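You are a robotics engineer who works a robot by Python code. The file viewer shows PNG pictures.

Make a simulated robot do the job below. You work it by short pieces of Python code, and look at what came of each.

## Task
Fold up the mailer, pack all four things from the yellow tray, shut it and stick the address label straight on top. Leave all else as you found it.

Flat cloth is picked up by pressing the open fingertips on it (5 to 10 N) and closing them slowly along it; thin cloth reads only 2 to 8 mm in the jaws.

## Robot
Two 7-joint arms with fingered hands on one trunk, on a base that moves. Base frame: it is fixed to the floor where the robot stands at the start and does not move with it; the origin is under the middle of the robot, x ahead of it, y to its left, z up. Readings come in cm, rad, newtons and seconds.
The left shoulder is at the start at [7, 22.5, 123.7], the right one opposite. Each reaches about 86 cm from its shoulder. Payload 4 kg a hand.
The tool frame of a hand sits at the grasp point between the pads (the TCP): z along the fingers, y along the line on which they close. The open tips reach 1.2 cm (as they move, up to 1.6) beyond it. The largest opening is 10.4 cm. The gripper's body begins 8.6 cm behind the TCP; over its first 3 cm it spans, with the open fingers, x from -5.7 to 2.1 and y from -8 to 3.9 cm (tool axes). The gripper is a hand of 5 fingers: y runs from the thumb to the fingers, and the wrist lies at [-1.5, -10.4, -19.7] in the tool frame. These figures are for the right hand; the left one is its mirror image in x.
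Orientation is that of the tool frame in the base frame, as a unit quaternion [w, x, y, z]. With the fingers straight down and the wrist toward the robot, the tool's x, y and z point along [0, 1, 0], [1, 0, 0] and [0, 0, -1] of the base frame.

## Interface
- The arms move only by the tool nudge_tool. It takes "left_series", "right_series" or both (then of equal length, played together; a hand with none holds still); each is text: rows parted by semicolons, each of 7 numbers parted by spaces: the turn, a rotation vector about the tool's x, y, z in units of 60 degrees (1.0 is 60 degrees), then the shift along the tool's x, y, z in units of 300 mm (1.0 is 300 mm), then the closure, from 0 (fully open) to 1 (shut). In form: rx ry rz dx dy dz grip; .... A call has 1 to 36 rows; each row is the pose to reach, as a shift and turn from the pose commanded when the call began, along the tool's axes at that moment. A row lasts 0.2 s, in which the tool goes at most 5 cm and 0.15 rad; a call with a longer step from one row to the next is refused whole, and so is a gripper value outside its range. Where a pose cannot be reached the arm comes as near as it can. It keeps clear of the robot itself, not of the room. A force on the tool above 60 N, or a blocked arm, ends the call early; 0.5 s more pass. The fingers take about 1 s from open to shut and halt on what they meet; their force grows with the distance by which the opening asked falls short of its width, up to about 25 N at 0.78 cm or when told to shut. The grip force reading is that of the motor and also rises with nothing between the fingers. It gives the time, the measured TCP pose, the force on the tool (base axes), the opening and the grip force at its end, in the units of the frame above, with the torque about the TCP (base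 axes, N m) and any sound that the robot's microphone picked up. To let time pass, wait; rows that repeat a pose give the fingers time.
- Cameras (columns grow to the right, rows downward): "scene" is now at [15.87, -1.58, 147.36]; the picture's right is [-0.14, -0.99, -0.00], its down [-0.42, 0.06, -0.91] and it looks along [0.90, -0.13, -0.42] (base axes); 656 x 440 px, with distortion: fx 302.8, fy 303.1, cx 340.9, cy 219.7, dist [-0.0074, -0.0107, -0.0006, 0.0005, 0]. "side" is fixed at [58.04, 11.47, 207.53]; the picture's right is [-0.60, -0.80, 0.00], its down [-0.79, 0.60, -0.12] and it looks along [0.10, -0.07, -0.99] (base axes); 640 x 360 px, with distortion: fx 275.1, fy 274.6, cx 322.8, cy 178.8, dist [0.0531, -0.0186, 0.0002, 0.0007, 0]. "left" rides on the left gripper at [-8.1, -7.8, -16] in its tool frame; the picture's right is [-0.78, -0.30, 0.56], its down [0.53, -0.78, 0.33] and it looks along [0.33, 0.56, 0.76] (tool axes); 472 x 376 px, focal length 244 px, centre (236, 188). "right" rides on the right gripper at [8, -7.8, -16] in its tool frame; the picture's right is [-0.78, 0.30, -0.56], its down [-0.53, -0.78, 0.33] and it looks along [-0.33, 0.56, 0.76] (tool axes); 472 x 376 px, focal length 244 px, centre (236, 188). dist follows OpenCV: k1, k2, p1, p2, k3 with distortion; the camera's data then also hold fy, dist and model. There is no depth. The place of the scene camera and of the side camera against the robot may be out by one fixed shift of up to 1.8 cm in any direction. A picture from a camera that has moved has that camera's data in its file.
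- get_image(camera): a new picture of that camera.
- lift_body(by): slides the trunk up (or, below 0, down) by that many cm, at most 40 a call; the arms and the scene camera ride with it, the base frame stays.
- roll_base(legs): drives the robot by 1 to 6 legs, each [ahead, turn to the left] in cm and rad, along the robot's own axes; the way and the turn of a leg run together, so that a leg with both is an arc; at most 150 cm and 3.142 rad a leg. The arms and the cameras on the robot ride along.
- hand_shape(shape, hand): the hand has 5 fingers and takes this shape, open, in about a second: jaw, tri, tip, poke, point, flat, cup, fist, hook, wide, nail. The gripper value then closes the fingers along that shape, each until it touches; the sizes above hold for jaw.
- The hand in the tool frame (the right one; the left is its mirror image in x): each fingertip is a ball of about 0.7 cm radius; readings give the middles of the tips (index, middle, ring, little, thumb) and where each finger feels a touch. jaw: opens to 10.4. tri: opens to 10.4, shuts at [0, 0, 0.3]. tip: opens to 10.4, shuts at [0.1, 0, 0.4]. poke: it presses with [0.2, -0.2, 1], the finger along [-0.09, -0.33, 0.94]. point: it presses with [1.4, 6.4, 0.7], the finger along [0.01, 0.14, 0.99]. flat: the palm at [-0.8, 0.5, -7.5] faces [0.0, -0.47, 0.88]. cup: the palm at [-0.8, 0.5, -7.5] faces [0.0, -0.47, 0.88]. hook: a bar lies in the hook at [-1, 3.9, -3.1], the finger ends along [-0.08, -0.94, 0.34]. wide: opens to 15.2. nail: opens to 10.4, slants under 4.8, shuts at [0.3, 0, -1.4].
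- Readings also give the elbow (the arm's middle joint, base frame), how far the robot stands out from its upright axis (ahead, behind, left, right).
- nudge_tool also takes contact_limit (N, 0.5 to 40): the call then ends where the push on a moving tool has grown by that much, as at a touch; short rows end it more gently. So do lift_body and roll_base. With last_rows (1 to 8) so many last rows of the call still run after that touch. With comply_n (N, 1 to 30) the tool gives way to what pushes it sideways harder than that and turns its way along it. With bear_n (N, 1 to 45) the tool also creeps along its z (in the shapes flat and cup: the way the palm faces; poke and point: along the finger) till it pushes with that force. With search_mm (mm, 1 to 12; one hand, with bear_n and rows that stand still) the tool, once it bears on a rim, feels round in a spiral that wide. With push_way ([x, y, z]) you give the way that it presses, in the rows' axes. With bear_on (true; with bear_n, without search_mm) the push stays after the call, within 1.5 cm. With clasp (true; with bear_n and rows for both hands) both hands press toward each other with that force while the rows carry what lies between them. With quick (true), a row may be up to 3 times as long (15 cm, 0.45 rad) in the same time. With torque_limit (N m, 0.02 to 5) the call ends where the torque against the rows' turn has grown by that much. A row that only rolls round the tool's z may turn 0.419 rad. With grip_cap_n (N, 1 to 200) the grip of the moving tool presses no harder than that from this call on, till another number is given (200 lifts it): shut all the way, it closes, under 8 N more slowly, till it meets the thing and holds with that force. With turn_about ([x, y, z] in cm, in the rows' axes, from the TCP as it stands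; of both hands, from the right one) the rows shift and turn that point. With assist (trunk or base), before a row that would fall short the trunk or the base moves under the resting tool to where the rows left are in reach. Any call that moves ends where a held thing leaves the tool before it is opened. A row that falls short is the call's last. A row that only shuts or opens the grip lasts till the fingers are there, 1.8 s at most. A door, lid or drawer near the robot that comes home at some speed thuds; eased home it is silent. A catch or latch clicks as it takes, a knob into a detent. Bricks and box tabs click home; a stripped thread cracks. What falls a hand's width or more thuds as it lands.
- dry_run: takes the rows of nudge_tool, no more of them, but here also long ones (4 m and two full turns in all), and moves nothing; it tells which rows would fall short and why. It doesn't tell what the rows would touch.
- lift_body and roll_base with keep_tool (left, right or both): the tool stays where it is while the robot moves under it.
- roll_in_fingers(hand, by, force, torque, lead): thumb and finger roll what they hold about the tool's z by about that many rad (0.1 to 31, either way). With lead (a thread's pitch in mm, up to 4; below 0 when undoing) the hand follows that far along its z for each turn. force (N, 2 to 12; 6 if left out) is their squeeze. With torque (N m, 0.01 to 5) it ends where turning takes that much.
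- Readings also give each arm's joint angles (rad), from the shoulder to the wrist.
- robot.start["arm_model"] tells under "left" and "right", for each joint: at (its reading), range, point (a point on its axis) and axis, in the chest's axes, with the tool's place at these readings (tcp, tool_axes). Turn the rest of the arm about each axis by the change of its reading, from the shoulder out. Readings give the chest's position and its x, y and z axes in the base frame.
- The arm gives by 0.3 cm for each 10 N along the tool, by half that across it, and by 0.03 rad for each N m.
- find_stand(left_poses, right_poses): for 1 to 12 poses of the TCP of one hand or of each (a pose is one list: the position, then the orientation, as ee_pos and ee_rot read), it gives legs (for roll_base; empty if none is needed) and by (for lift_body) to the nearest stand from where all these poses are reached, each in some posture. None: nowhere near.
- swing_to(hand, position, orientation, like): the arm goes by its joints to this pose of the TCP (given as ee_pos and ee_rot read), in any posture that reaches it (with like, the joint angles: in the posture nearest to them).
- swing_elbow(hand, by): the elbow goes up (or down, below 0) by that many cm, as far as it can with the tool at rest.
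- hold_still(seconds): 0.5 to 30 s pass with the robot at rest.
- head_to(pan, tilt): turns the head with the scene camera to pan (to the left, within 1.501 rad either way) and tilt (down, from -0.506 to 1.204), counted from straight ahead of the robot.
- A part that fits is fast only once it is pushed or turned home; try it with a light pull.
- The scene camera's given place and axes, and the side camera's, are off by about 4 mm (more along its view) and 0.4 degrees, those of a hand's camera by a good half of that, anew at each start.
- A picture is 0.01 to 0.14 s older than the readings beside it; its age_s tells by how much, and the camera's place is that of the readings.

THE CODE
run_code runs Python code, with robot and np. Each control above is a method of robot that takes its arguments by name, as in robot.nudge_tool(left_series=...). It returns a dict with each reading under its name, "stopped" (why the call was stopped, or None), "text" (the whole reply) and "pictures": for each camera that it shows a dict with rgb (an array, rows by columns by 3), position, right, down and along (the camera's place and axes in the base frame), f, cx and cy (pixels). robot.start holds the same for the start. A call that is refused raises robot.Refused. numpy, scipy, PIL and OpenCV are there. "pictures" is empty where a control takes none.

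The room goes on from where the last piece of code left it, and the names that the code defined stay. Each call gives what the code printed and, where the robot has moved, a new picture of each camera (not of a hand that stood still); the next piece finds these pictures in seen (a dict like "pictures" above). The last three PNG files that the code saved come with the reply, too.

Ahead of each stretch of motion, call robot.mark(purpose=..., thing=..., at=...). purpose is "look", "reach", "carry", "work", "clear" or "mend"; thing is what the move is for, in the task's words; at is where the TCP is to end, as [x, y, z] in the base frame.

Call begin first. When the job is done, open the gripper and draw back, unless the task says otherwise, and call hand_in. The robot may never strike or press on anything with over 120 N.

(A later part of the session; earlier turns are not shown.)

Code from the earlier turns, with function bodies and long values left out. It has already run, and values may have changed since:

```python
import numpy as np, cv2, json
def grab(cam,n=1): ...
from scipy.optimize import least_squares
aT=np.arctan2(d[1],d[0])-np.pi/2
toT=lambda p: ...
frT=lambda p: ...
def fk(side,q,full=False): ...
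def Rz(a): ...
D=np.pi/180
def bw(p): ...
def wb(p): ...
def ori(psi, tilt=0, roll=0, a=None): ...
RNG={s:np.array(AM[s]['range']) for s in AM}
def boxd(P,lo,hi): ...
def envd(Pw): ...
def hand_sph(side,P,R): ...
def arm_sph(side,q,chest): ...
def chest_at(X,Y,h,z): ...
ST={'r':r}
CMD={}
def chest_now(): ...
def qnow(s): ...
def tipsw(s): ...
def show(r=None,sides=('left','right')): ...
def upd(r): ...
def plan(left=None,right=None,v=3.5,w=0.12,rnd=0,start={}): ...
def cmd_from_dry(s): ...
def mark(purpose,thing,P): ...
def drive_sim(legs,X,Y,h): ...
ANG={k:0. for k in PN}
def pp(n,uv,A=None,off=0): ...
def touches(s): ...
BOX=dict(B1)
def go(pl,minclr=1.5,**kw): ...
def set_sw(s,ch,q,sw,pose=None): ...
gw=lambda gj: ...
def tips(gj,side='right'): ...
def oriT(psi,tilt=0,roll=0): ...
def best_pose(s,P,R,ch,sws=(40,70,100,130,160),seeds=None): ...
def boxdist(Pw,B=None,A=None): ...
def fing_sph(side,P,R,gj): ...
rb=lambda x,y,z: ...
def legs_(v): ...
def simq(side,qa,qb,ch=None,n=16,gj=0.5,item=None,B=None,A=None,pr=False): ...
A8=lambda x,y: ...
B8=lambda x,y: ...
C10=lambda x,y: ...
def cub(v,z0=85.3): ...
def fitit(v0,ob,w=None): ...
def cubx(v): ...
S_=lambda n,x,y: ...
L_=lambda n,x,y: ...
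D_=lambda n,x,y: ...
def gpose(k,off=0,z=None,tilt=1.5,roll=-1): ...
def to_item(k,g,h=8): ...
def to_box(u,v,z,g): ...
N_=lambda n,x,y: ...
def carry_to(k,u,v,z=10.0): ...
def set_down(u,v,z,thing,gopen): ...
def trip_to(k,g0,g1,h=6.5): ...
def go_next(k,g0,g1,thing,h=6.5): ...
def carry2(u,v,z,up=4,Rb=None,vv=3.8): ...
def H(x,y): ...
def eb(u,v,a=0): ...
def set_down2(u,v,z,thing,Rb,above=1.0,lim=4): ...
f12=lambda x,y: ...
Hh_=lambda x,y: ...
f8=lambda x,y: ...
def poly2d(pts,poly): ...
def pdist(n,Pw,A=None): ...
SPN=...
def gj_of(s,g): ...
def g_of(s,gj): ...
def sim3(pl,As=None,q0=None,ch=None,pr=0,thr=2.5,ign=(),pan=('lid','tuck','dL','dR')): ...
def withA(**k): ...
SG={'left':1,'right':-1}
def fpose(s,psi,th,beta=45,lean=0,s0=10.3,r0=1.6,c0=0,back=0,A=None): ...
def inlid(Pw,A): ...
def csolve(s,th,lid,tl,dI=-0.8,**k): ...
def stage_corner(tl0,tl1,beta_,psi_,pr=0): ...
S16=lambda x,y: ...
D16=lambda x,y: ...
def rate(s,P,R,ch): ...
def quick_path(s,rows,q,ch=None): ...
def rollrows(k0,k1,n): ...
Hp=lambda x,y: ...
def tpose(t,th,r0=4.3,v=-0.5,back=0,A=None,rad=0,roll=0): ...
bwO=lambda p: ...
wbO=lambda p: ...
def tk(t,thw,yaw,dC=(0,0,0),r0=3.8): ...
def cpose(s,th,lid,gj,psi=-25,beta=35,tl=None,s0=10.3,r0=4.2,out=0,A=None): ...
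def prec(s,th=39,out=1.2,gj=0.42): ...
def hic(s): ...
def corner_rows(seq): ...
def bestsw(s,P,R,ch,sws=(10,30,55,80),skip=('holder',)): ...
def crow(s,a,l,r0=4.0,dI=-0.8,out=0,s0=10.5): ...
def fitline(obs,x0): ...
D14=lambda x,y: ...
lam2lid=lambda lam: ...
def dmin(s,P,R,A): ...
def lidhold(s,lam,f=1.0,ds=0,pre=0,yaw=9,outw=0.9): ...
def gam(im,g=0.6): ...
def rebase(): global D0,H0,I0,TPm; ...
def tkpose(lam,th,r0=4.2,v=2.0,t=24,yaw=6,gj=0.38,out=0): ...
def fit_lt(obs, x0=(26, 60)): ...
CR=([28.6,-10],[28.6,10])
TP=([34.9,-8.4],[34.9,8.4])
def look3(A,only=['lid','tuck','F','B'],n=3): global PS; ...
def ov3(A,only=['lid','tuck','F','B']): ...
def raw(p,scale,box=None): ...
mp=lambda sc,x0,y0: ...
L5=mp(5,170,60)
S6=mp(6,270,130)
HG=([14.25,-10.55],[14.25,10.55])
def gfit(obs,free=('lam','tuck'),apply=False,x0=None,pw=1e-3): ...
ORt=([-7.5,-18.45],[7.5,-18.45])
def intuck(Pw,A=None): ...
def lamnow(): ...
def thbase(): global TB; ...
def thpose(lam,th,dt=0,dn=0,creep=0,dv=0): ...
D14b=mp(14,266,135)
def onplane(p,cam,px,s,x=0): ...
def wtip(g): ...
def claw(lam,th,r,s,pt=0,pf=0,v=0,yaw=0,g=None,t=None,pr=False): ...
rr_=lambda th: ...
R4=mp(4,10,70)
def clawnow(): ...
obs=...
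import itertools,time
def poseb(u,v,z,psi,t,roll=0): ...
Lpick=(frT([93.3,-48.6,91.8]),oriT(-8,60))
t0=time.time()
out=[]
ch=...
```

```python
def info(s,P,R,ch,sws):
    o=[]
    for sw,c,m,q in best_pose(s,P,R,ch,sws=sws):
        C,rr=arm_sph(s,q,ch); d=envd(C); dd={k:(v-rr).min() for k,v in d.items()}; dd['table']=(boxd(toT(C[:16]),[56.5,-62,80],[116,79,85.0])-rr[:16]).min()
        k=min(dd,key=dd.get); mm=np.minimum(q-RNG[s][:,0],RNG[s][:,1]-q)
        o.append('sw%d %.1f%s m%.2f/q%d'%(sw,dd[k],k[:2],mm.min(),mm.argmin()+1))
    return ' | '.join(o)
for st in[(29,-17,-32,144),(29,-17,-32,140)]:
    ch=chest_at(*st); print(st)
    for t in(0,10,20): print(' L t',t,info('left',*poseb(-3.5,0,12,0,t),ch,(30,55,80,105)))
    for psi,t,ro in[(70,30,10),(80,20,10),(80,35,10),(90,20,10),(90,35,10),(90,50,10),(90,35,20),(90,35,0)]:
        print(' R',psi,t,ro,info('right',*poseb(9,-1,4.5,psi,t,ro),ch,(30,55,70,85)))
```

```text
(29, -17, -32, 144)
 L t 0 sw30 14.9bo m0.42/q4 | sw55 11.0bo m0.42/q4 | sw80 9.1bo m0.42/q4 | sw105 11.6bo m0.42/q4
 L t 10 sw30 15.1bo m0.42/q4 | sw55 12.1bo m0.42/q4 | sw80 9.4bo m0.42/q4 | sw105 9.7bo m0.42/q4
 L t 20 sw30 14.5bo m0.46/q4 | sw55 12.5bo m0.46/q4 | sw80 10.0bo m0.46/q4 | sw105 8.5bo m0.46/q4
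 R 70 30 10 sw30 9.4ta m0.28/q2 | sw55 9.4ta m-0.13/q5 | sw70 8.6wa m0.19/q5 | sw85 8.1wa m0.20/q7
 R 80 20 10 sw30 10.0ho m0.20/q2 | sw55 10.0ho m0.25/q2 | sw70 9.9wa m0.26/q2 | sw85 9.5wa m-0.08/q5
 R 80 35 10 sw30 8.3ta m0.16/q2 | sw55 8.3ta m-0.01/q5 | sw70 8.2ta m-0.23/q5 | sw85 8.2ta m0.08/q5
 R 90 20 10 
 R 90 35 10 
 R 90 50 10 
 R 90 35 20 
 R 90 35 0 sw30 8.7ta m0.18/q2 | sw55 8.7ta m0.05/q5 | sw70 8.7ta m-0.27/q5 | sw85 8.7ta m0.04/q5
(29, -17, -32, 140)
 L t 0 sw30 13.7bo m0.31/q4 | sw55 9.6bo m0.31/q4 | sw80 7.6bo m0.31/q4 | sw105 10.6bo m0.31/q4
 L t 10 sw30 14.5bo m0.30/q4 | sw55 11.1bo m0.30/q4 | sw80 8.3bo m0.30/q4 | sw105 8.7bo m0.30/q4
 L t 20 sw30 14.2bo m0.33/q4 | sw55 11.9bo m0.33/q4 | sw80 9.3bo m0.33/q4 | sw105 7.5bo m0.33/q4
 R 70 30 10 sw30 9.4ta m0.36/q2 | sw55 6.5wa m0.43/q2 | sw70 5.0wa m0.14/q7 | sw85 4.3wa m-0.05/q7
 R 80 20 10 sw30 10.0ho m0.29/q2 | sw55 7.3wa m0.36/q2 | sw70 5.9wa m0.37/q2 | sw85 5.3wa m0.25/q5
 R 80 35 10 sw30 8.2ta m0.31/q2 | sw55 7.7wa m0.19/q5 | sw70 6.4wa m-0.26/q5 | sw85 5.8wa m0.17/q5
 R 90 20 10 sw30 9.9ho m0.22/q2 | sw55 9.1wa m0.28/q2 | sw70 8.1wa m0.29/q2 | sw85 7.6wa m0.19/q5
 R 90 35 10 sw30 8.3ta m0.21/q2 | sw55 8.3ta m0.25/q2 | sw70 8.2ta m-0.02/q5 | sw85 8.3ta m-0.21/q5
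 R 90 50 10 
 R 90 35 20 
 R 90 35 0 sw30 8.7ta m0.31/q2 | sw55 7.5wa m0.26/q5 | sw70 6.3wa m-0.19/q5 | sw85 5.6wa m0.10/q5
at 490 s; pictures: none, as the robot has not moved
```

```python
def backstop(psi=65,t=8,ro=8,v=-2.0,z=5.4,gap=0,gj=0.0):
    R=ori(psi,t,ro); return bw([7.55+0.72+gap,v,z])-R@tips(gj,'right')[0],R,gw(gj)
def info2(s,P,R,ch,sws):
    o=[]
    for sw,c,m,q in best_pose(s,P,R,ch,sws=sws):
        C,rr=arm_sph(s,q,ch); d=envd(C); dd={k:(v-rr).min() for k,v in d.items()}; dd['table']=(boxd(toT(C[:16]),[56.5,-62,80],[116,79,85.0])-rr[:16]).min()
        k=min(dd,key=dd.get); o.append('   sw%d %.1f%s %s'%(sw,dd[k],k[:2],q.round(2)))
    return '\n'.join(o)
A32=withA(lid=lam2lid(32),tuck=46)
for psi,t,ro in[(60,5,8),(70,5,8),(70,12,12)]:
    P,R,g=backstop(psi,t,ro); C,rr=fing_sph('right',P,R,0); C2,r2=hand_sph('right',P,R); C=np.vstack([C2,C]); rr=np.r_[r2,rr]
    print(psi,t,ro,'TCP',wb(P).round(1),'thumb',wb(C[12]).round(1))
    dd=np.minimum(pdist('lid',C,A32),np.minimum(pdist('B',C,A32),np.minimum(pdist('oR',C,A32),pdist('dR',C,A32))))-rr
    print('  ',{n:round(float(x),1) for n,x in zip(SPN[13:],dd) if x<2 and n!='tcp'})
    for st in[(29,-17,-32,144),(29,-19,-28,144)]:
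        print(' ',st); print(info2('right',P,R,chest_at(*st),(25,45,65)))
for st in[(29,-17,-32,126),(29,-19,-28,124),(29,-19,-30,126)]:
    ch=chest_at(*st); print(st,'pick\n',info2('left',*Lpick,ch,(30,55,80,105)),'\n place\n',info2('left',*poseb(-4.8,0,9.5,0,65),ch,(30,55,80,105)))
```

```text
60 5 8 TCP [ 5.9 -7.4  5.1] thumb [  2.9 -12.6   4.4]
   {'thenar': 0.8, 'I': 0.0, 'M': 1.5, 'T': 0.2, 'Ip': 1.0, 'Tip': 0.1, 'Tmc': 0.7}
  (29, -17, -32, 144)
   sw25 10.6wa [ 0.4   0.   -0.98  1.22  0.38 -0.71  0.13]
   sw45 6.1wa [ 0.57  0.08 -1.28  1.22  0.42 -0.63  0.44]
   sw65 3.0wa [ 0.76  0.11 -1.59  1.22  0.42 -0.54  0.77]
  (29, -19, -28, 144)
   sw25 8.5wa [ 0.37  0.04 -0.97  1.27  0.3  -0.72  0.24]
   sw45 3.9wa [ 0.55  0.12 -1.27  1.27  0.33 -0.65  0.56]
   sw65 1.0wa [ 0.75  0.15 -1.59  1.27  0.32 -0.58  0.91]
70 5 8 TCP [ 6.9 -7.8  5.1] thumb [  4.8 -13.3   4.4]
   {'thenar': 1.9, 'I': 0.0, 'M': 1.6, 'T': 1.0, 'Ip': 1.0, 'Tip': 0.8, 'Tmc': 1.4}
  (29, -17, -32, 144)
   sw25 10.2wa [ 0.43 -0.01 -0.91  1.14  0.64 -0.73 -0.25]
   sw45 5.9wa [ 0.59  0.08 -1.22  1.14  0.75 -0.61 -0.01]
   sw65 2.8wa [ 0.77  0.11 -1.53  1.14  0.81 -0.47  0.26]
  (29, -19, -28, 144)
   sw25 8.1wa [ 0.4   0.03 -0.9   1.21  0.57 -0.73 -0.14]
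   sw45 3.6wa [ 0.57  0.12 -1.21  1.21  0.64 -0.62  0.12]
   sw65 0.6wa [ 0.76  0.16 -1.53  1.21  0.66 -0.49  0.43]
70 12 12 TCP [ 6.9 -7.7  4.3] thumb [  4.9 -13.1   2.9]
   {'thenar': 1.6, 'I': 0.0, 'M': 1.6, 'T': 0.8, 'Ip': 1.0, 'Tip': 1.0, 'Tmc': 1.0}
  (29, -17, -32, 144)
   sw25 9.9wa [ 0.41  0.01 -0.88  1.09  0.9  -0.6  -0.49]
   sw45 5.7wa [ 0.56  0.1  -1.19  1.09  1.01 -0.45 -0.28]
   sw65 2.6wa [ 0.73  0.14 -1.52  1.09  1.06 -0.29 -0.02]
  (29, -19, -28, 144)
   sw25 7.8wa [ 0.37  0.05 -0.87  1.16  0.8  -0.58 -0.37]
   sw45 3.4wa [ 0.53  0.15 -1.18  1.16  0.85 -0.44 -0.1 ]
   sw65 0.3wa [ 0.71  0.19 -1.51  1.16  0.78 -0.29  0.29]
(29, -17, -32, 126) pick
    sw30 -1.5ho [ 0.62 -0.07 -0.88  0.91 -1.35 -1.17  1.82]
   sw55 -1.5ho [ 0.78  0.02 -1.28  0.91 -0.98 -1.35  1.9 ]
   sw80 -1.5ho [ 0.96  0.04 -1.68  0.91 -0.61 -1.49  2.04]
   sw105 -1.5ho [ 1.14 -0.02 -2.08  0.91 -0.23 -1.57  2.22] 
 place
    sw30 3.4ta [-0.7  -0.02  0.32  2.11  2.31 -0.65 -2.1 ]
   sw55 3.4ta [-0.77  0.34  0.09  2.11  3.09 -0.47 -2.78]
   sw80 3.4ta [-0.76  0.7  -0.15  2.11 -2.37 -0.62  2.79]
   sw105 3.4ta [-0.57  1.05 -0.54  2.11 -1.95 -0.94  2.48]
(29, -19, -28, 124) pick
    sw30 -1.5ho [ 0.61 -0.07 -0.91  1.   -1.32 -1.15  1.75]
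   sw55 -1.5ho [ 0.79  0.03 -1.3   1.   -0.97 -1.35  1.84]
   sw80 -1.5ho [ 0.99  0.04 -1.69  1.   -0.61 -1.5   1.99]
   sw105 -1.5ho [ 1.18 -0.02 -2.08  1.   -0.23 -1.59  2.19] 
 place
    sw30 3.4ta [-0.67  0.02  0.32  2.16  2.22 -0.64 -1.96]
   sw55 3.4ta [-0.75  0.38  0.11  2.16  3.   -0.43 -2.63]
   sw80 3.4ta [-0.75  0.76 -0.12  2.16 -2.38 -0.56  2.84]
   sw105 3.4ta [-0.56  1.11 -0.51  2.16 -1.94 -0.89  2.51]
(29, -19, -30, 126) pick
    sw30 -1.5ho [ 0.59 -0.05 -0.9   0.97 -1.35 -1.16  1.8 ]
   sw55 -1.5ho [ 0.76  0.04 -1.29  0.97 -0.99 -1.35  1.89]
   sw80 -1.5ho [ 0.96  0.06 -1.69  0.97 -0.63 -1.5   2.03]
   sw105 -1.5ho [ 1.14  0.   -2.08  0.97 -0.25 -1.59  2.22] 
 place
    sw30 3.4ta [-0.67 -0.04  0.37  2.1   2.24 -0.72 -2.01]
   sw55 3.4ta [-0.77  0.31  0.15  2.1   2.92 -0.51 -2.59]
   sw80 3.4ta [-0.78  0.68 -0.09  2.1  -2.52 -0.59  2.95]
   sw105 3.4ta [-0.64  1.03 -0.43  2.1  -2.04 -0.89  2.58]
at 490 s; pictures: none, as the robot has not moved
```

```python
def relpose(ch,a,l,z,psi,t,ro=0):
    h=np.arctan2(ch[1][1,0],ch[1][0,0]); P=ch[0]+Rz(h)@[a,l,0]; P[2]=z; return P,ori(psi,t,ro,a=h)
def torel(ch,P,R):
    h=np.arctan2(ch[1][1,0],ch[1][0,0]); p=Rz(h).T@(P-ch[0]); Rb=Rz(h).T@R
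    return np.r_[p[:2],P[2]].round(1),'x',Rb[:,0].round(2),'y',Rb[:,1].round(2),'z',Rb[:,2].round(2)
def drive_clr(legs,q,X,Y,h,z):
    best={}
    for i,(x,y,hh) in enumerate(drive_sim(legs,X,Y,h)):
        ch=chest_at(x,y,hh,z)
        for s in q:
            C,rr=arm_sph(s,q[s],ch); p_,r_=fk(s,q[s]); C2,r2=fing_sph(s,ch[1]@p_+ch[0],ch[1]@r_,0); C=np.vstack([C,C2]); rr=np.r_[rr,r2]
            d=envd(C); d['box']=np.minimum(boxdist(C,None,withA(lid=lam2lid(36),tuck=46))['lid'],99)
            for k,v in d.items():
                v=v-rr; j=v.argmin()
                if (s,k) not in best or v[j]<best[s,k][0]: best[s,k]=(round(float(v[j]),1),i,SPN[j])
    print({k:v for k,v in best.items() if v[0]<12},'end',np.round([x,y,hh],1),'maxX',round(max(p[0] for p in drive_sim(legs,X,Y,h)),1))
ch=chest_now(); b0=toT(ch[0]); h0=(np.arctan2(ch[1][1,0],ch[1][0,0])-aT)/D; print(b0,h0)
for s in('left','right'): print(s,torel(ch,*CMD[s]))
def solve_legs(X,Y,h,X1,Y1,h1,arc=12):
    def f(x):
        e=drive_sim([(0,x[0]),(x[1],0),(arc,(h1-h)*D-x[0])],X,Y,h)[-1]; return [e[0]-X1,e[1]-Y1]
    x=least_squares(f,[-1,20]).x; return [(0,x[0]),(x[1],0),(arc,(h1-h)*D-x[0])]
ST1=(29,-17,-32); legs=solve_legs(b0[0],b0[1],h0,*ST1); print(np.round(legs,3))
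U=Rz(BOX['a'])@[1,0,0]
Pr,Rr=CMD['right']; Pl,Rl=CMD['left']
cR=relpose(ch,42,-4,110,22,8); cL=relpose(ch,41,17,111,-22,8)
pl=plan(right=[(Pr-0.9*U+[0,0,1.0],Rr,None),(Pr-1.5*U+[0,0,7],Rr,gw(0)),(cR[0],cR[1],gw(0))],left=[(Pl+[0,0,8],Rl,None),(cL[0],cL[1],0.12)],v=3.2,rnd=1.5)
n=len(pl['left']); As=[withA(lid=lam2lid(l),tuck=t) for l,t in zip(np.interp(range(n),[0,2],[25,33]),np.interp(range(n),[0,1],[60,46]))]
q=sim3(pl,As,pr=3)
drive_clr(legs,q,b0[0],b0[1],h0,144.3)
```

```text
[ 28.73  18.44 144.28] -40.95532564371372
left (array([60.7, 13.4, 96.2]), 'x', array([ 0.71,  0.57, -0.41]), 'y', array([ 0.66, -0.75,  0.09]), 'z', array([-0.26, -0.34, -0.91]))
right (array([58.1,  3.1, 95.6]), 'x', array([0.1 , 0.99, 0.  ]), 'y', array([ 0.99, -0.1 ,  0.05]), 'z', array([ 0.05, -0.  , -1.  ]))
[[ 0.   -1.03]
 [25.48  0.  ]
 [12.    1.18]]
   l 0 [-2.  10.8 12.5] [ 0.88  0.4  -1.05  0.71  1.91 -0.98 -0.92] sw 66 {'lid': (1.3, 'M'), 'dL': (1.6, 'R')}
   r 0 [-4.1  0.2 11.5] [ 0.71  0.07 -1.21  1.23  0.03 -1.23  1.28] sw 48 {'lid': (0.4, 'M'), 'tuck': (-0.5, 'T')}
   l 3 [-4.2 10.9 19.9] [ 0.9   0.65 -1.13  1.22  1.79 -0.86 -0.52] sw 73 {}
   r 3 [-6.2 -0.6 18.2] [ 0.74  0.16 -1.18  1.52  0.08 -1.42  1.22] sw 48 {}
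   l 6 [-12.7  11.5  22.8] [ 0.88  0.99 -1.29  1.89  1.06 -0.64  0.37] sw 84 {}
   r 6 [-12.1  -4.4  21.4] [ 0.68  0.38 -1.21  1.91  0.12 -1.43  1.13] sw 52 {}
   l 9 [-20.7  12.1  25.6] [ 0.68  1.12 -1.21  2.34  0.39 -0.95  0.98] sw 83 {}
   r 9 [-17.8  -8.   24.5] [ 0.65  0.59 -1.24  2.22  0.16 -1.39  1.04] sw 57 {}
   l 10 [-22.   12.2  26. ] [ 0.65  1.13 -1.21  2.39  0.31 -1.02  1.04] sw 82 {}
   r 10 [-18.7  -8.6  25. ] [ 0.65  0.62 -1.24  2.26  0.17 -1.38  1.03] sw 58 {}
left 11 rows {'board': (5.3, 10, 'T'), 'walls': (4.1, 0, 'R'), 'lid': (1.3, 0, 'M'), 'tuck': (2.5, 1, 'T'), 'dL': (1.6, 0, 'R')} jm (0.12, 4, 10) e 0.001 dq 0.33 sw 82 [ 0.65  1.13 -1.21  2.39  0.31 -1.02  1.04]
right 11 rows {'walls': (3.5, 0, 'T'), 'lid': (0.4, 0, 'M'), 'tuck': (-0.5, 0, 'T')} jm (0.25, 4, 10) e 0.001 dq 0.14 sw 58 [ 0.65  0.62 -1.24  2.26  0.17 -1.38  1.03]
 hand-hand (4.3, 0, 'cam', 'cam')
{('left', 'wall'): (4.2, 15, 'Lp'), ('left', 'shelf'): (7.0, 3, 'ua5'), ('left', 'board'): (9.8, 0, 'T'), ('left', 'box'): (8.7, 22, 'T'), ('right', 'wall'): (-7.7, 23, 'ua5'), ('right', 'box'): (10.9, 0, 'I')} end [ 29. -17. -32.] maxX 29.0
at 490 s; pictures: none, as the robot has not moved
```

```python
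legs=solve_legs(b0[0],b0[1],h0,*ST1,arc=23); print(np.round(legs,3))
ch1=chest_at(*ST1,144.3)
Bk=backstop(68,5,8); print('final R',torel(ch1,*Bk[:2])[0],'final L',torel(ch1,*poseb(-4.3,0,14.5,0,5))[0])
for (ra,rl,rz,rpsi),(la,ll,lz,lpsi,lt),swr in [((48,3,107,25),(47,22,119,-22,12),28),((48,0,106,25),(46,20,116,-22,12),25)]:
    cR=relpose(ch,ra,rl,rz,rpsi,6); cL=relpose(ch,la,ll,lz,lpsi,lt)
    pl=plan(right=[(Pr-0.9*U+[0,0,1.0],Rr,None),(Pr-1.5*U+[0,0,7],Rr,gw(0)),(cR[0],cR[1],gw(0))],left=[(Pl+[0,0,8],Rl,None),(cL[0],cL[1],0.12)],v=3.2,rnd=1.5)
    n=len(pl['left']); As=[withA(lid=lam2lid(l),tuck=t) for l,t in zip(np.interp(range(n),[0,2],[25,33]),np.interp(range(n),[0,1],[60,46]))]
    q=sim3(pl,As)
    drive_clr(legs,q,b0[0],b0[1],h0,144.3)
    e0=fk('right',q['right'],True)[2][3]
    q['right']=set_sw('right',ch,q['right'],swr,cR); e1=fk('right',q['right'],True)[2][3]; print(' elbow',e0.round(1),'->',e1.round(1),q['right'].round(2))
    drive_clr(legs,q,b0[0],b0[1],h0,144.3)
    sR=relpose(ch1,ra,rl,rz,rpsi,6)+(gw(0),); sL=relpose(ch1,la,ll,lz,lpsi,lt)+(0.12,)
    Bk1=backstop(68,5,8,gap=1.0); Lh=poseb(-4.6,0,14.8,0,5)
    pl2=plan(right=[(Bk1[0]+[0,0,11]+1.5*U,Bk1[1],None),Bk1],left=[(Lh[0]+[0,0,6],Lh[1],None),Lh+(0.12,)],v=3.2,rnd=2,start={'left':sL,'right':sR})
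    q2=sim3(pl2,A32,q0=q,ch=ch1); print()
```

```text
[[ 0.   -1.24]
 [16.5   0.  ]
 [23.    1.4 ]]
final R [46.6 13.7 90.1] final L [38.  24.  99.5]
left 11 rows {'walls': (4.1, 0, 'R'), 'lid': (1.3, 0, 'M'), 'tuck': (2.5, 1, 'T'), 'dL': (1.7, 0, 'R')} jm (0.19, 4, 10) e 0.000 dq 0.26 sw 87 [ 0.88  1.29 -1.13  2.32  0.68 -0.87  0.85]
right 11 rows {'walls': (3.3, 0, 'T'), 'lid': (0.2, 0, 'M'), 'tuck': (-0.6, 1, 'T')} jm (0.47, 2, 0) e 0.000 dq 0.09 sw 55 [ 0.74  0.39 -1.26  1.91  0.24 -1.27  0.93]
 hand-hand (4.3, 0, 'cam', 'cam')
{('left', 'wall'): (4.2, 16, 'Lp'), ('left', 'shelf'): (2.8, 3, 'ua5'), ('right', 'wall'): (-3.9, 23, 'ua5'), ('right', 'box'): (6.3, 0, 'M')} end [ 29. -17. -32.] maxX 29.0
 elbow [ 28.5 -33.2 -22.7] -> [ 20.8 -27.6 -29.6] [ 0.4   0.2  -0.87  1.9   0.09 -1.33  0.53]
{('left', 'wall'): (4.2, 16, 'Lp'), ('left', 'shelf'): (2.8, 3, 'ua5'), ('right', 'wall'): (0.5, 17, 'Lp'), ('right', 'box'): (6.3, 0, 'M')} end [ 29. -17. -32.] maxX 29.0
left 10 rows {'lid': (2.4, 9, 'M'), 'tuck': (-0.0, 9, 'T')} jm (0.14, 4, 3) e 0.001 dq 0.09 sw 99 [ 0.43  1.22 -1.32  2.19 -0.05 -0.78  1.32]
right 10 rows {'wall': (4.7, 2, 'ua5'), 'walls': (0.6, 9, 'I'), 'table': (3.7, 9, 'T'), 'lid': (1.3, 8, 'I'), 'dR': (1.6, 9, 'Tip')} jm (0.43, 2, 9) e 0.001 dq 0.13 sw 33 [ 0.5   0.02 -1.03  1.11  0.67 -0.67 -0.12]
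 hand-hand (6.9, 4, 'I', 'Ik')

left 11 rows {'board': (5.9, 10, 'T'), 'walls': (4.0, 0, 'R'), 'lid': (1.2, 0, 'M'), 'tuck': (2.5, 1, 'T'), 'dL': (1.6, 0, 'R')} jm (0.18, 4, 10) e 0.001 dq 0.30 sw 85 [ 0.79  1.22 -1.15  2.33  0.52 -0.9   0.94]
right 11 rows {'walls': (3.3, 0, 'T'), 'lid': (0.2, 0, 'M'), 'tuck': (-0.6, 1, 'T')} jm (0.47, 2, 0) e 0.000 dq 0.10 sw 58 [ 0.72  0.48 -1.25  1.94  0.25 -1.21  0.92]
 hand-hand (4.3, 0, 'cam', 'cam')
{('left', 'wall'): (4.7, 15, 'R'), ('left', 'shelf'): (4.2, 3, 'ua5'), ('left', 'board'): (11.9, 0, 'T'), ('right', 'wall'): (-5.6, 23, 'ua5'), ('right', 'box'): (5.3, 0, 'M')} end [ 29. -17. -32.] maxX 29.0
 elbow [ 27.3 -35.9 -22.3] -> [ 18.2 -28.6 -30.5] [ 0.31  0.23 -0.76  1.94  0.1  -1.3   0.42]
{('left', 'wall'): (4.7, 15, 'R'), ('left', 'shelf'): (4.2, 3, 'ua5'), ('left', 'board'): (11.9, 0, 'T'), ('right', 'wall'): (-0.1, 17, 'Lp'), ('right', 'box'): (5.3, 0, 'M')} end [ 29. -17. -32.] maxX 29.0
left 10 rows {'lid': (2.4, 9, 'M'), 'tuck': (-0.0, 9, 'T')} jm (0.15, 4, 3) e 0.001 dq 0.07 sw 98 [ 0.39  1.22 -1.28  2.19 -0.05 -0.78  1.3 ]
right 10 rows {'wall': (5.4, 0, 'ua5'), 'walls': (0.6, 9, 'I'), 'table': (3.7, 9, 'T'), 'lid': (1.3, 8, 'I'), 'dR': (1.6, 9, 'Tip')} jm (0.4, 2, 9) e 0.001 dq 0.13 sw 28 [ 0.46 -0.   -0.96  1.11  0.64 -0.7  -0.18]
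 hand-hand (7.0, 4, 'I', 'Ik')
at 490 s; pictures: none, as the robot has not moved
```

```python
ST1=(29.2,-15.5,-34); ch1=chest_at(*ST1,144.3)
for arc in (16,22):
  legs=solve_legs(b0[0],b0[1],h0,*ST1,arc=arc); print(np.round(legs,3))
  for (ra,rl,rz,rpsi),(la,ll,lz,lpsi,lt),swr in [((41,-2,107,25),(42,16,109,-22,10),22)]:
    cR=relpose(ch,ra,rl,rz,rpsi,6); cL=relpose(ch,la,ll,lz,lpsi,lt)
    pl=plan(right=[(Pr-0.9*U+[0,0,1.0],Rr,None),(Pr-1.5*U+[0,0,8],Rr,None),(cR[0],cR[1],gw(0))],left=[(Pl+[0,0,9],Rl,None),(cL[0],cL[1],0.12)],v=3.2,rnd=1.5)
    n=len(pl['left']); As=[withA(lid=lam2lid(l),tuck=t) for l,t in zip(np.interp(range(n),[0,2],[25,33]),np.interp(range(n),[0,1],[60,46]))]
    q=sim3(pl,As)
    e0=fk('right',q['right'],True)[2][3]
    q['right']=set_sw('right',ch,q['right'],swr,cR); e1=fk('right',q['right'],True)[2][3]; print(' elbow',e0.round(1),'->',e1.round(1),q['right'].round(2))
    drive_clr(legs,q,b0[0],b0[1],h0,144.3)
sR=relpose(ch1,ra,rl,rz,rpsi,6)+(gw(0),); sL=relpose(ch1,la,ll,lz,lpsi,lt)+(0.12,)
Bk1=backstop(68,5,8,gap=1.0); Lh=poseb(-4.6,0,16,0,5)
pl2=plan(right=[(Bk1[0]+[0,0,11]+1.5*U,Bk1[1],None),Bk1],left=[(Lh[0]+[0,0,5],Lh[1],None),Lh+(0.12,)],v=3.2,rnd=2,start={'left':sL,'right':sR})
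q2=sim3(pl2,A32,q0=q,ch=ch1,pr=3)
print(info2('left',*Lpick,chest_at(*ST1,124),(55,80)))
```

```text
[[ 0.   -1.1 ]
 [20.5   0.  ]
 [16.    1.22]]
left 11 rows {'walls': (4.1, 0, 'R'), 'lid': (1.2, 0, 'M'), 'tuck': (2.5, 1, 'T'), 'dL': (1.6, 0, 'R')} jm (0.18, 4, 10) e 0.001 dq 0.36 sw 80 [ 0.57  1.07 -1.19  2.33  0.21 -0.99  1.05]
right 11 rows {'walls': (3.5, 0, 'T'), 'lid': (0.4, 0, 'M'), 'tuck': (-0.5, 0, 'T')} jm (0.33, 4, 10) e 0.001 dq 0.14 sw 57 [ 0.63  0.58 -1.29  2.19  0.15 -1.33  1.01]
 hand-hand (4.3, 0, 'cam', 'cam')
 elbow [ 24.4 -38.8 -22.9] -> [ 12.8 -31.  -31.4] [ 0.14  0.3  -0.77  2.19  0.02 -1.37  0.44]
{('left', 'wall'): (7.7, 16, 'Lp'), ('left', 'shelf'): (9.0, 3, 'ua5'), ('left', 'board'): (10.3, 0, 'wrist'), ('left', 'box'): (6.4, 23, 'T'), ('right', 'wall'): (4.6, 23, 'ua5'), ('right', 'box'): (7.9, 0, 'M')} end [ 29.2 -15.5 -34. ] maxX 29.2
[[ 0.   -1.23]
 [15.53  0.  ]
 [22.    1.35]]
left 11 rows {'walls': (4.1, 0, 'R'), 'lid': (1.2, 0, 'M'), 'tuck': (2.5, 1, 'T'), 'dL': (1.6, 0, 'R')} jm (0.18, 4, 10) e 0.001 dq 0.36 sw 80 [ 0.57  1.07 -1.19  2.33  0.21 -0.99  1.05]
right 11 rows {'walls': (3.5, 0, 'T'), 'lid': (0.4, 0, 'M'), 'tuck': (-0.5, 0, 'T')} jm (0.33, 4, 10) e 0.001 dq 0.14 sw 57 [ 0.63  0.58 -1.29  2.19  0.15 -1.33  1.01]
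 hand-hand (4.3, 0, 'cam', 'cam')
 elbow [ 24.4 -38.8 -22.9] -> [ 12.8 -31.  -31.4] [ 0.14  0.3  -0.77  2.19  0.02 -1.37  0.44]
{('left', 'wall'): (9.8, 15, 'Lp'), ('left', 'shelf'): (9.1, 2, 'ua5'), ('left', 'board'): (10.7, 0, 'wrist'), ('left', 'box'): (6.4, 23, 'T'), ('right', 'wall'): (4.6, 23, 'ua5'), ('right', 'box'): (8.0, 0, 'M')} end [ 29.2 -15.5 -34. ] maxX 29.2
   l 0 [ 1.1 -6.3 23.8] [ 0.56  1.09 -1.19  2.34  0.2  -0.98  1.06] sw 81 {}
   r 0 [  5.  -23.3  21.6] [ 0.17  0.29 -0.77  2.14  0.06 -1.35  0.42] sw 22 {}
   l 3 [-1.5 -3.4 22.5] [ 0.49  1.19 -1.18  2.36  0.16 -0.95  1.14] sw 87 {}
   r 3 [  7.1 -15.4  18.8] [ 0.35  0.18 -0.83  1.82  0.32 -1.17  0.22] sw 25 {}
   l 6 [-4.2 -0.4 20.7] [ 0.42  1.28 -1.18  2.36  0.11 -0.91  1.23] sw 94 {}
   r 6 [ 9.  -7.8 15. ] [ 0.53  0.04 -0.9   1.37  0.64 -0.97 -0.1 ] sw 29 {}
   l 9 [-4.6 -0.  16.7] [ 0.35  1.23 -1.21  2.25 -0.01 -0.85  1.29] sw 96 {'tuck': (1.8, 'T')}
   r 9 [ 7.8 -7.7  6.4] [ 0.48 -0.01 -0.94  1.13  0.67 -0.74 -0.23] sw 28 {'walls': (0.8, 'I'), 'lid': (1.3, 'I'), 'dR': (1.7, 'Tip')}
   l 10 [-4.6 -0.  16. ] [ 0.35  1.22 -1.21  2.24 -0.02 -0.84  1.29] sw 96 {'tuck': (1.1, 'T')}
   r 10 [ 7.7 -7.7  5.1] [ 0.47 -0.02 -0.94  1.08  0.69 -0.7  -0.26] sw 28 {'walls': (0.6, 'I'), 'lid': (1.6, 'Tmc'), 'dR': (1.6, 'Tip')}
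left 11 rows {'lid': (3.4, 10, 'M'), 'tuck': (1.1, 10, 'T')} jm (0.15, 4, 5) e 0.001 dq 0.05 sw 96 [ 0.35  1.22 -1.21  2.24 -0.02 -0.84  1.29]
right 11 rows {'wall': (4.8, 0, 'ua5'), 'walls': (0.6, 10, 'I'), 'table': (3.7, 10, 'T'), 'lid': (1.3, 9, 'I'), 'dR': (1.6, 10, 'Tip')} jm (0.37, 4, 0) e 0.001 dq 0.16 sw 28 [ 0.47 -0.02 -0.94  1.08  0.69 -0.7  -0.26]
 hand-hand (5.9, 1, 'cam', 'cam')
   sw55 -1.5ho [ 0.8   0.05 -1.26  0.97 -0.95 -1.38  1.84]
   sw80 -1.5ho [ 0.99  0.07 -1.66  0.97 -0.59 -1.53  1.99]
at 490 s; pictures: none, as the robot has not moved
```

```python
mark('clear','lid of the mailer',cR[0])
r=go(pl,2.0)
qq=set_sw('right',chest_now(),qnow('right'),17); dz=fk('right',qq,True)[2][3][2]-fk('right',qnow('right'),True)[2][3][2]; print(dz)
mark('mend','mailer',cR[0])
r=upd(robot.swing_elbow(hand='right',by=round(float(dz),1))); CMD['right']=cmd_from_dry('right'); show(r)
ch=chest_now(); b0=toT(ch[0]); h0=(np.arctan2(ch[1][1,0],ch[1][0,0])-aT)/D
legs=solve_legs(b0[0],b0[1],h0,*ST1,arc=18); print(np.round(legs,3))
drive_clr(legs,{s:qnow(s) for s in SG},b0[0],b0[1],h0,144.3)
PS={c:grab(c,4) for c in ['scene','left','right','side']}
ov3(A32,['lid','tuck','F','B','oL'])
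```

```text
pred left 11 rows clr (6.4, 'board', 9) jm (0.18, 4, 10) ikerr 0.001 sw 80
 pred right 11 rows clr (16.4, 'board', 1) jm (0.33, 4, 10) ikerr 0.001 sw 57
 dry: every row is in reach
t 491.0 stopped: stopped in row 4 (right hand): the held thing left the tool; the commanded pose is now the measured one chest z 144.23
   right_touch : [None, None, None, None, [0.01, -3.82, 1.0]]
   left joints allow a turn about the tool's z of : [0.175, -2.443]
   right joints allow a turn about the tool's z of : [0.698, -2.094]
   stopped in row 4 (right hand) : the held thing left the tool; the commanded pose is now the measured one
  left box [-1.91 10.75 14.41] err [ 0.07  0.06 -0.05] rot 0.000 F [-0.34  0.84 -0.5 ] w 6.12 gf 0.0 sw 69 clr 8.3 board q [ 0.91  0.45 -1.1   0.79  1.94 -0.97 -0.86]
  right box [-4.54  0.24 13.21] err [ 0.16  0.13 -0.1 ] rot 0.000 F [-1.46  0.81  2.3 ] w 7.86 gf 9.9 sw 48 clr 16.6 board q [ 0.73  0.09 -1.2   1.29  0.06 -1.3   1.26]
-4.5259987053952955
t 493.0 stopped: None chest z 144.43
   right_touch : [None, None, None, None, [0.05, -4.62, 1.02]]
  left box [-2.09 10.73 14.44] err [-0.12  0.04 -0.02] rot 0.000 F [0.75 0.29 0.  ] w 6.15 gf 0.1 sw 69 clr 8.4 board q [ 0.91  0.45 -1.1   0.79  1.94 -0.97 -0.86]
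  right box [-4.58  0.23 13.19] err [-0.06  0.12 -0.07] rot 0.000 F [-1.12 -0.03  0.1 ] w 8.32 gf 0.1 sw 22 clr 16.4 board q [ 0.5  -0.06 -0.83  1.29 -0.22 -1.27  0.97]
[[ 0.   -1.14]
 [18.91  0.  ]
 [18.    1.26]]
{('left', 'wall'): (-11.5, 17, 'Lk'), ('left', 'board'): (8.5, 0, 'fa0'), ('left', 'holder'): (5.2, 23, 'R'), ('left', 'box'): (-0.8, 1, 'T'), ('right', 'wall'): (-6.7, 18, 'Rp'), ('right', 'holder'): (8.7, 23, 'I'), ('right', 'box'): (-0.9, 0, 'tcp')} end [ 29.2 -15.5 -34. ] maxX 29.2
at 493 s; pictures: scene, right, left, side, a.png, b.png, c.png
```

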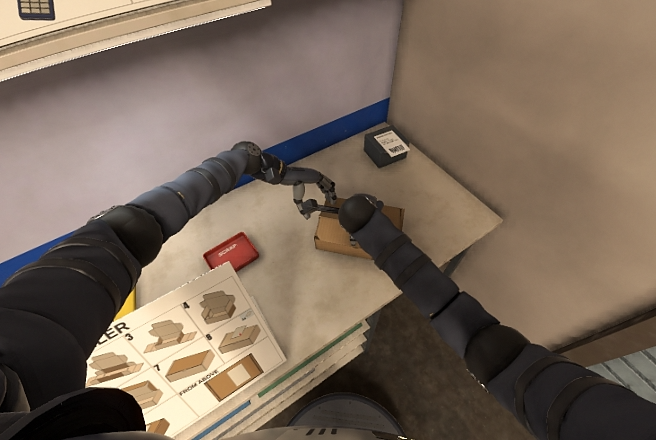

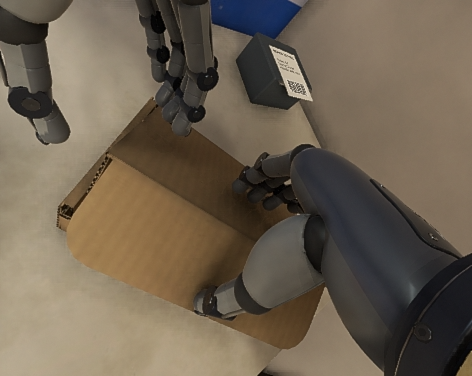

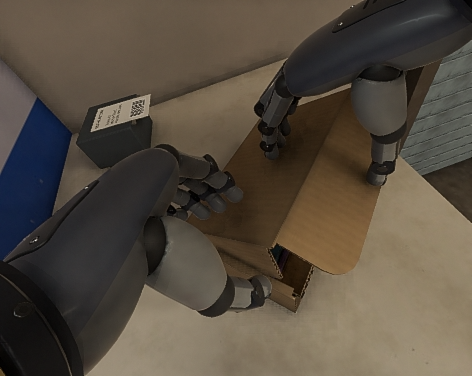

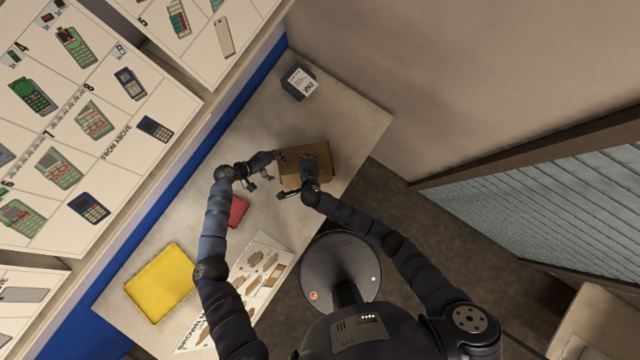

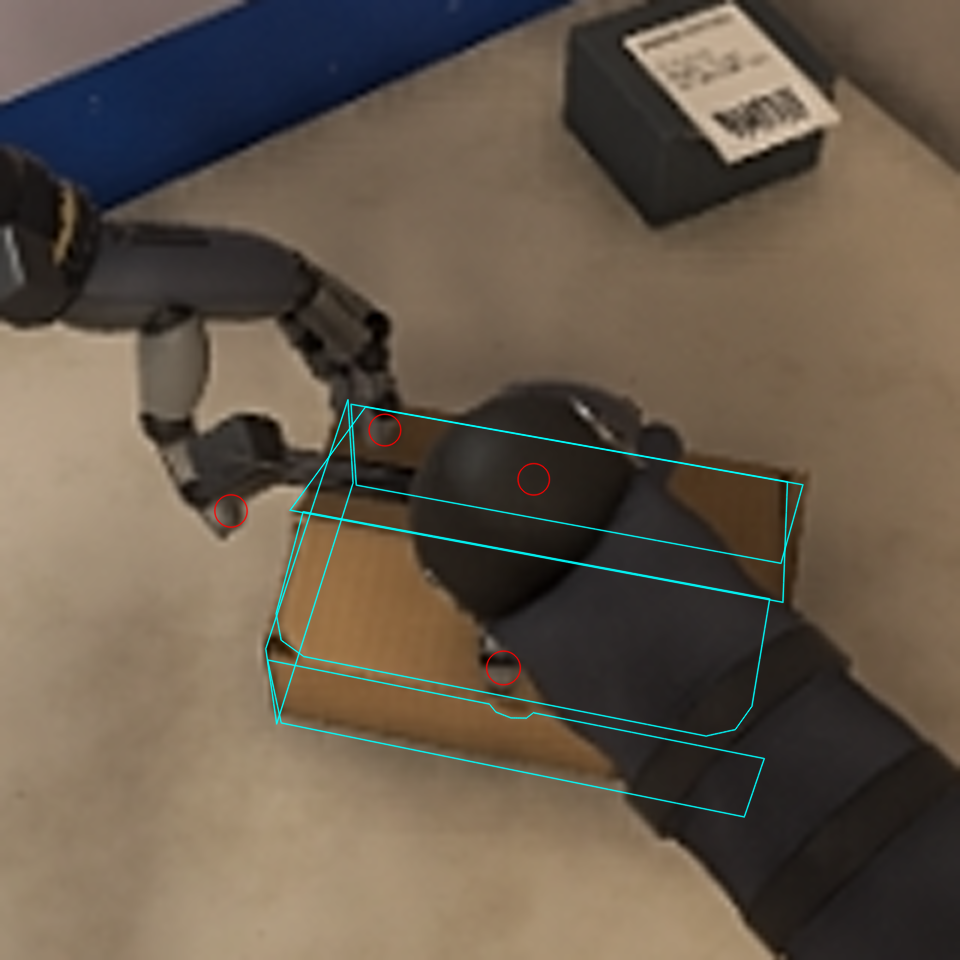

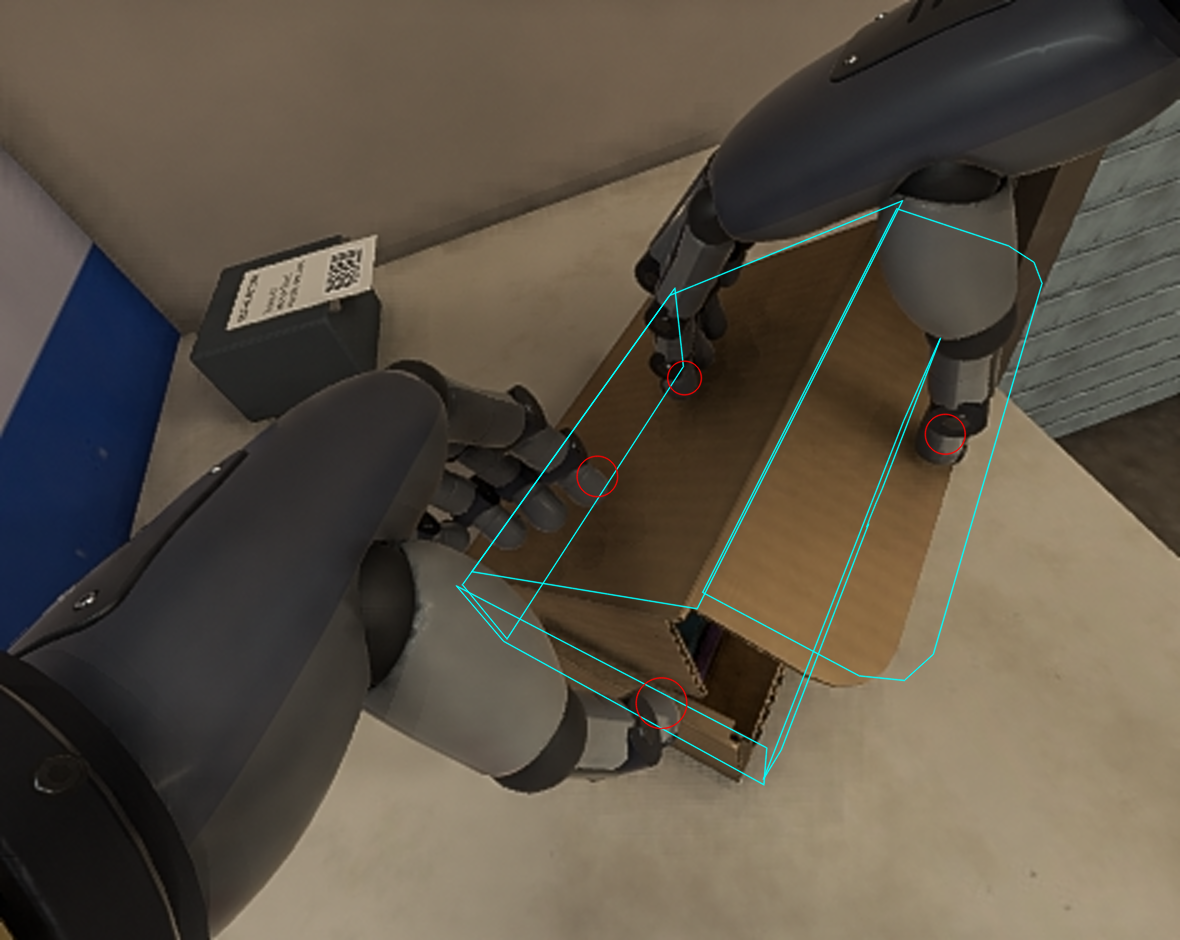

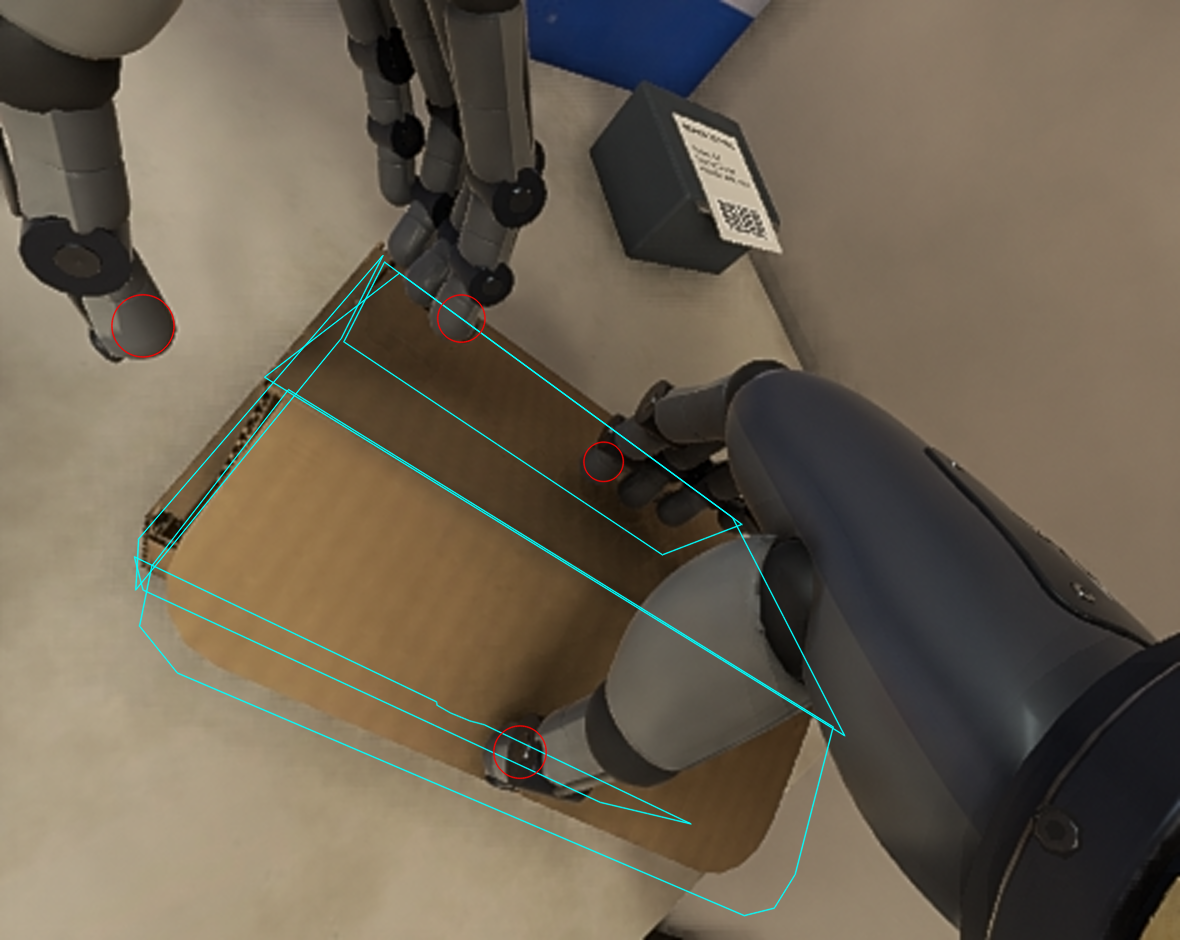

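```python
Pr,Rr=CMD['right']; Pl,Rl=CMD['left']; ch=chest_now()
cR=relpose(ch,41,-2,107,25,6); cL=relpose(ch,42,16,109,-22,10)
pl=plan(right=[(Pr-0.6*U+[0,0,6],Rr,gw(0)),(cR[0],cR[1],gw(0))],left=[(Pl+[0,0,6],Rl,None),(cL[0],cL[1],0.12)],v=3.2,rnd=1.5)
q=sim3(pl,withA(lid=lam2lid(32),tuck=50))
drive_clr(legs,q,b0[0],b0[1],h0,144.3)
mark('clear','lid of the mailer',cR[0])
r=go(pl,2.0)
ch=chest_now(); b0=toT(ch[0]); h0=(np.arctan2(ch[1][1,0],ch[1][0,0])-aT)/D
legs=solve_legs(b0[0],b0[1],h0,*ST1,arc=18); print(np.round(legs,3))
drive_clr(legs,{s:qnow(s) for s in SG},b0[0],b0[1],h0,144.3)
PS={c:grab(c,4) for c in ['scene','left','right','side']}
ov3(A32,['lid','tuck','F','B','oL'])
```

```text
left 10 rows {'board': (5.9, 9, 'Tip'), 'lid': (3.0, 0, 'T'), 'tuck': (3.5, 0, 'T'), 'dL': (3.3, 0, 'T')} jm (0.18, 4, 9) e 0.001 dq 0.38 sw 81 [ 0.62  1.08 -1.24  2.33  0.2  -0.98  1.08]
right 10 rows {'lid': (2.1, 0, 'M'), 'tuck': (0.5, 0, 'T')} jm (0.33, 4, 9) e 0.001 dq 0.14 sw 32 [ 0.25  0.4  -0.89  2.18  0.06 -1.36  0.6 ]
 hand-hand (4.1, 1, 'I', 'Ip')
{('left', 'wall'): (8.8, 16, 'Lp'), ('left', 'shelf'): (8.5, 3, 'ua5'), ('left', 'board'): (10.3, 0, 'wrist'), ('left', 'box'): (6.3, 23, 'T'), ('right', 'wall'): (1.3, 23, 'ua5'), ('right', 'box'): (7.8, 0, 'M')} end [ 29.2 -15.5 -34. ] maxX 29.2
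 pred left 10 rows clr (6.4, 'board', 9) jm (0.18, 4, 9) ikerr 0.001 sw 81
 pred right 10 rows clr (16.7, 'board', 0) jm (0.33, 4, 9) ikerr 0.001 sw 32
 dry: every row is in reach
t 496.2 stopped: None chest z 144.46
   left joints allow a turn about the tool's z of : [4.712, -1.571]
   right joints allow a turn about the tool's z of : [1.222, -4.363]
  left box [-20.94  11.25  23.85] err [-0.07 -0.11 -0.15] rot 0.007 F [-0.36  0.03  0.1 ] w 9.2 gf 0.2 sw 79 clr 6.5 board q [ 0.55  1.07 -1.17  2.33  0.21 -0.99  1.03]
  right box [-19.93  -6.7   21.96] err [-0.01 -0.05 -0.04] rot 0.005 F [0.22 0.23 0.6 ] w 9.68 gf 0.1 sw 33 clr 24.8 board q [ 0.27  0.41 -0.92  2.19  0.05 -1.36  0.63]
[[ 0.   -1.14]
 [18.88  0.  ]
 [18.    1.26]]
{('left', 'wall'): (8.8, 16, 'Lp'), ('left', 'shelf'): (9.2, 3, 'ua5'), ('left', 'board'): (10.4, 0, 'wrist'), ('left', 'box'): (6.4, 23, 'T'), ('right', 'wall'): (1.0, 23, 'ua5'), ('right', 'box'): (7.9, 0, 'M')} end [ 29.2 -15.5 -34. ] maxX 29.2
at 507 s; pictures: scene, right, left, side, a.png, b.png, c.png
```

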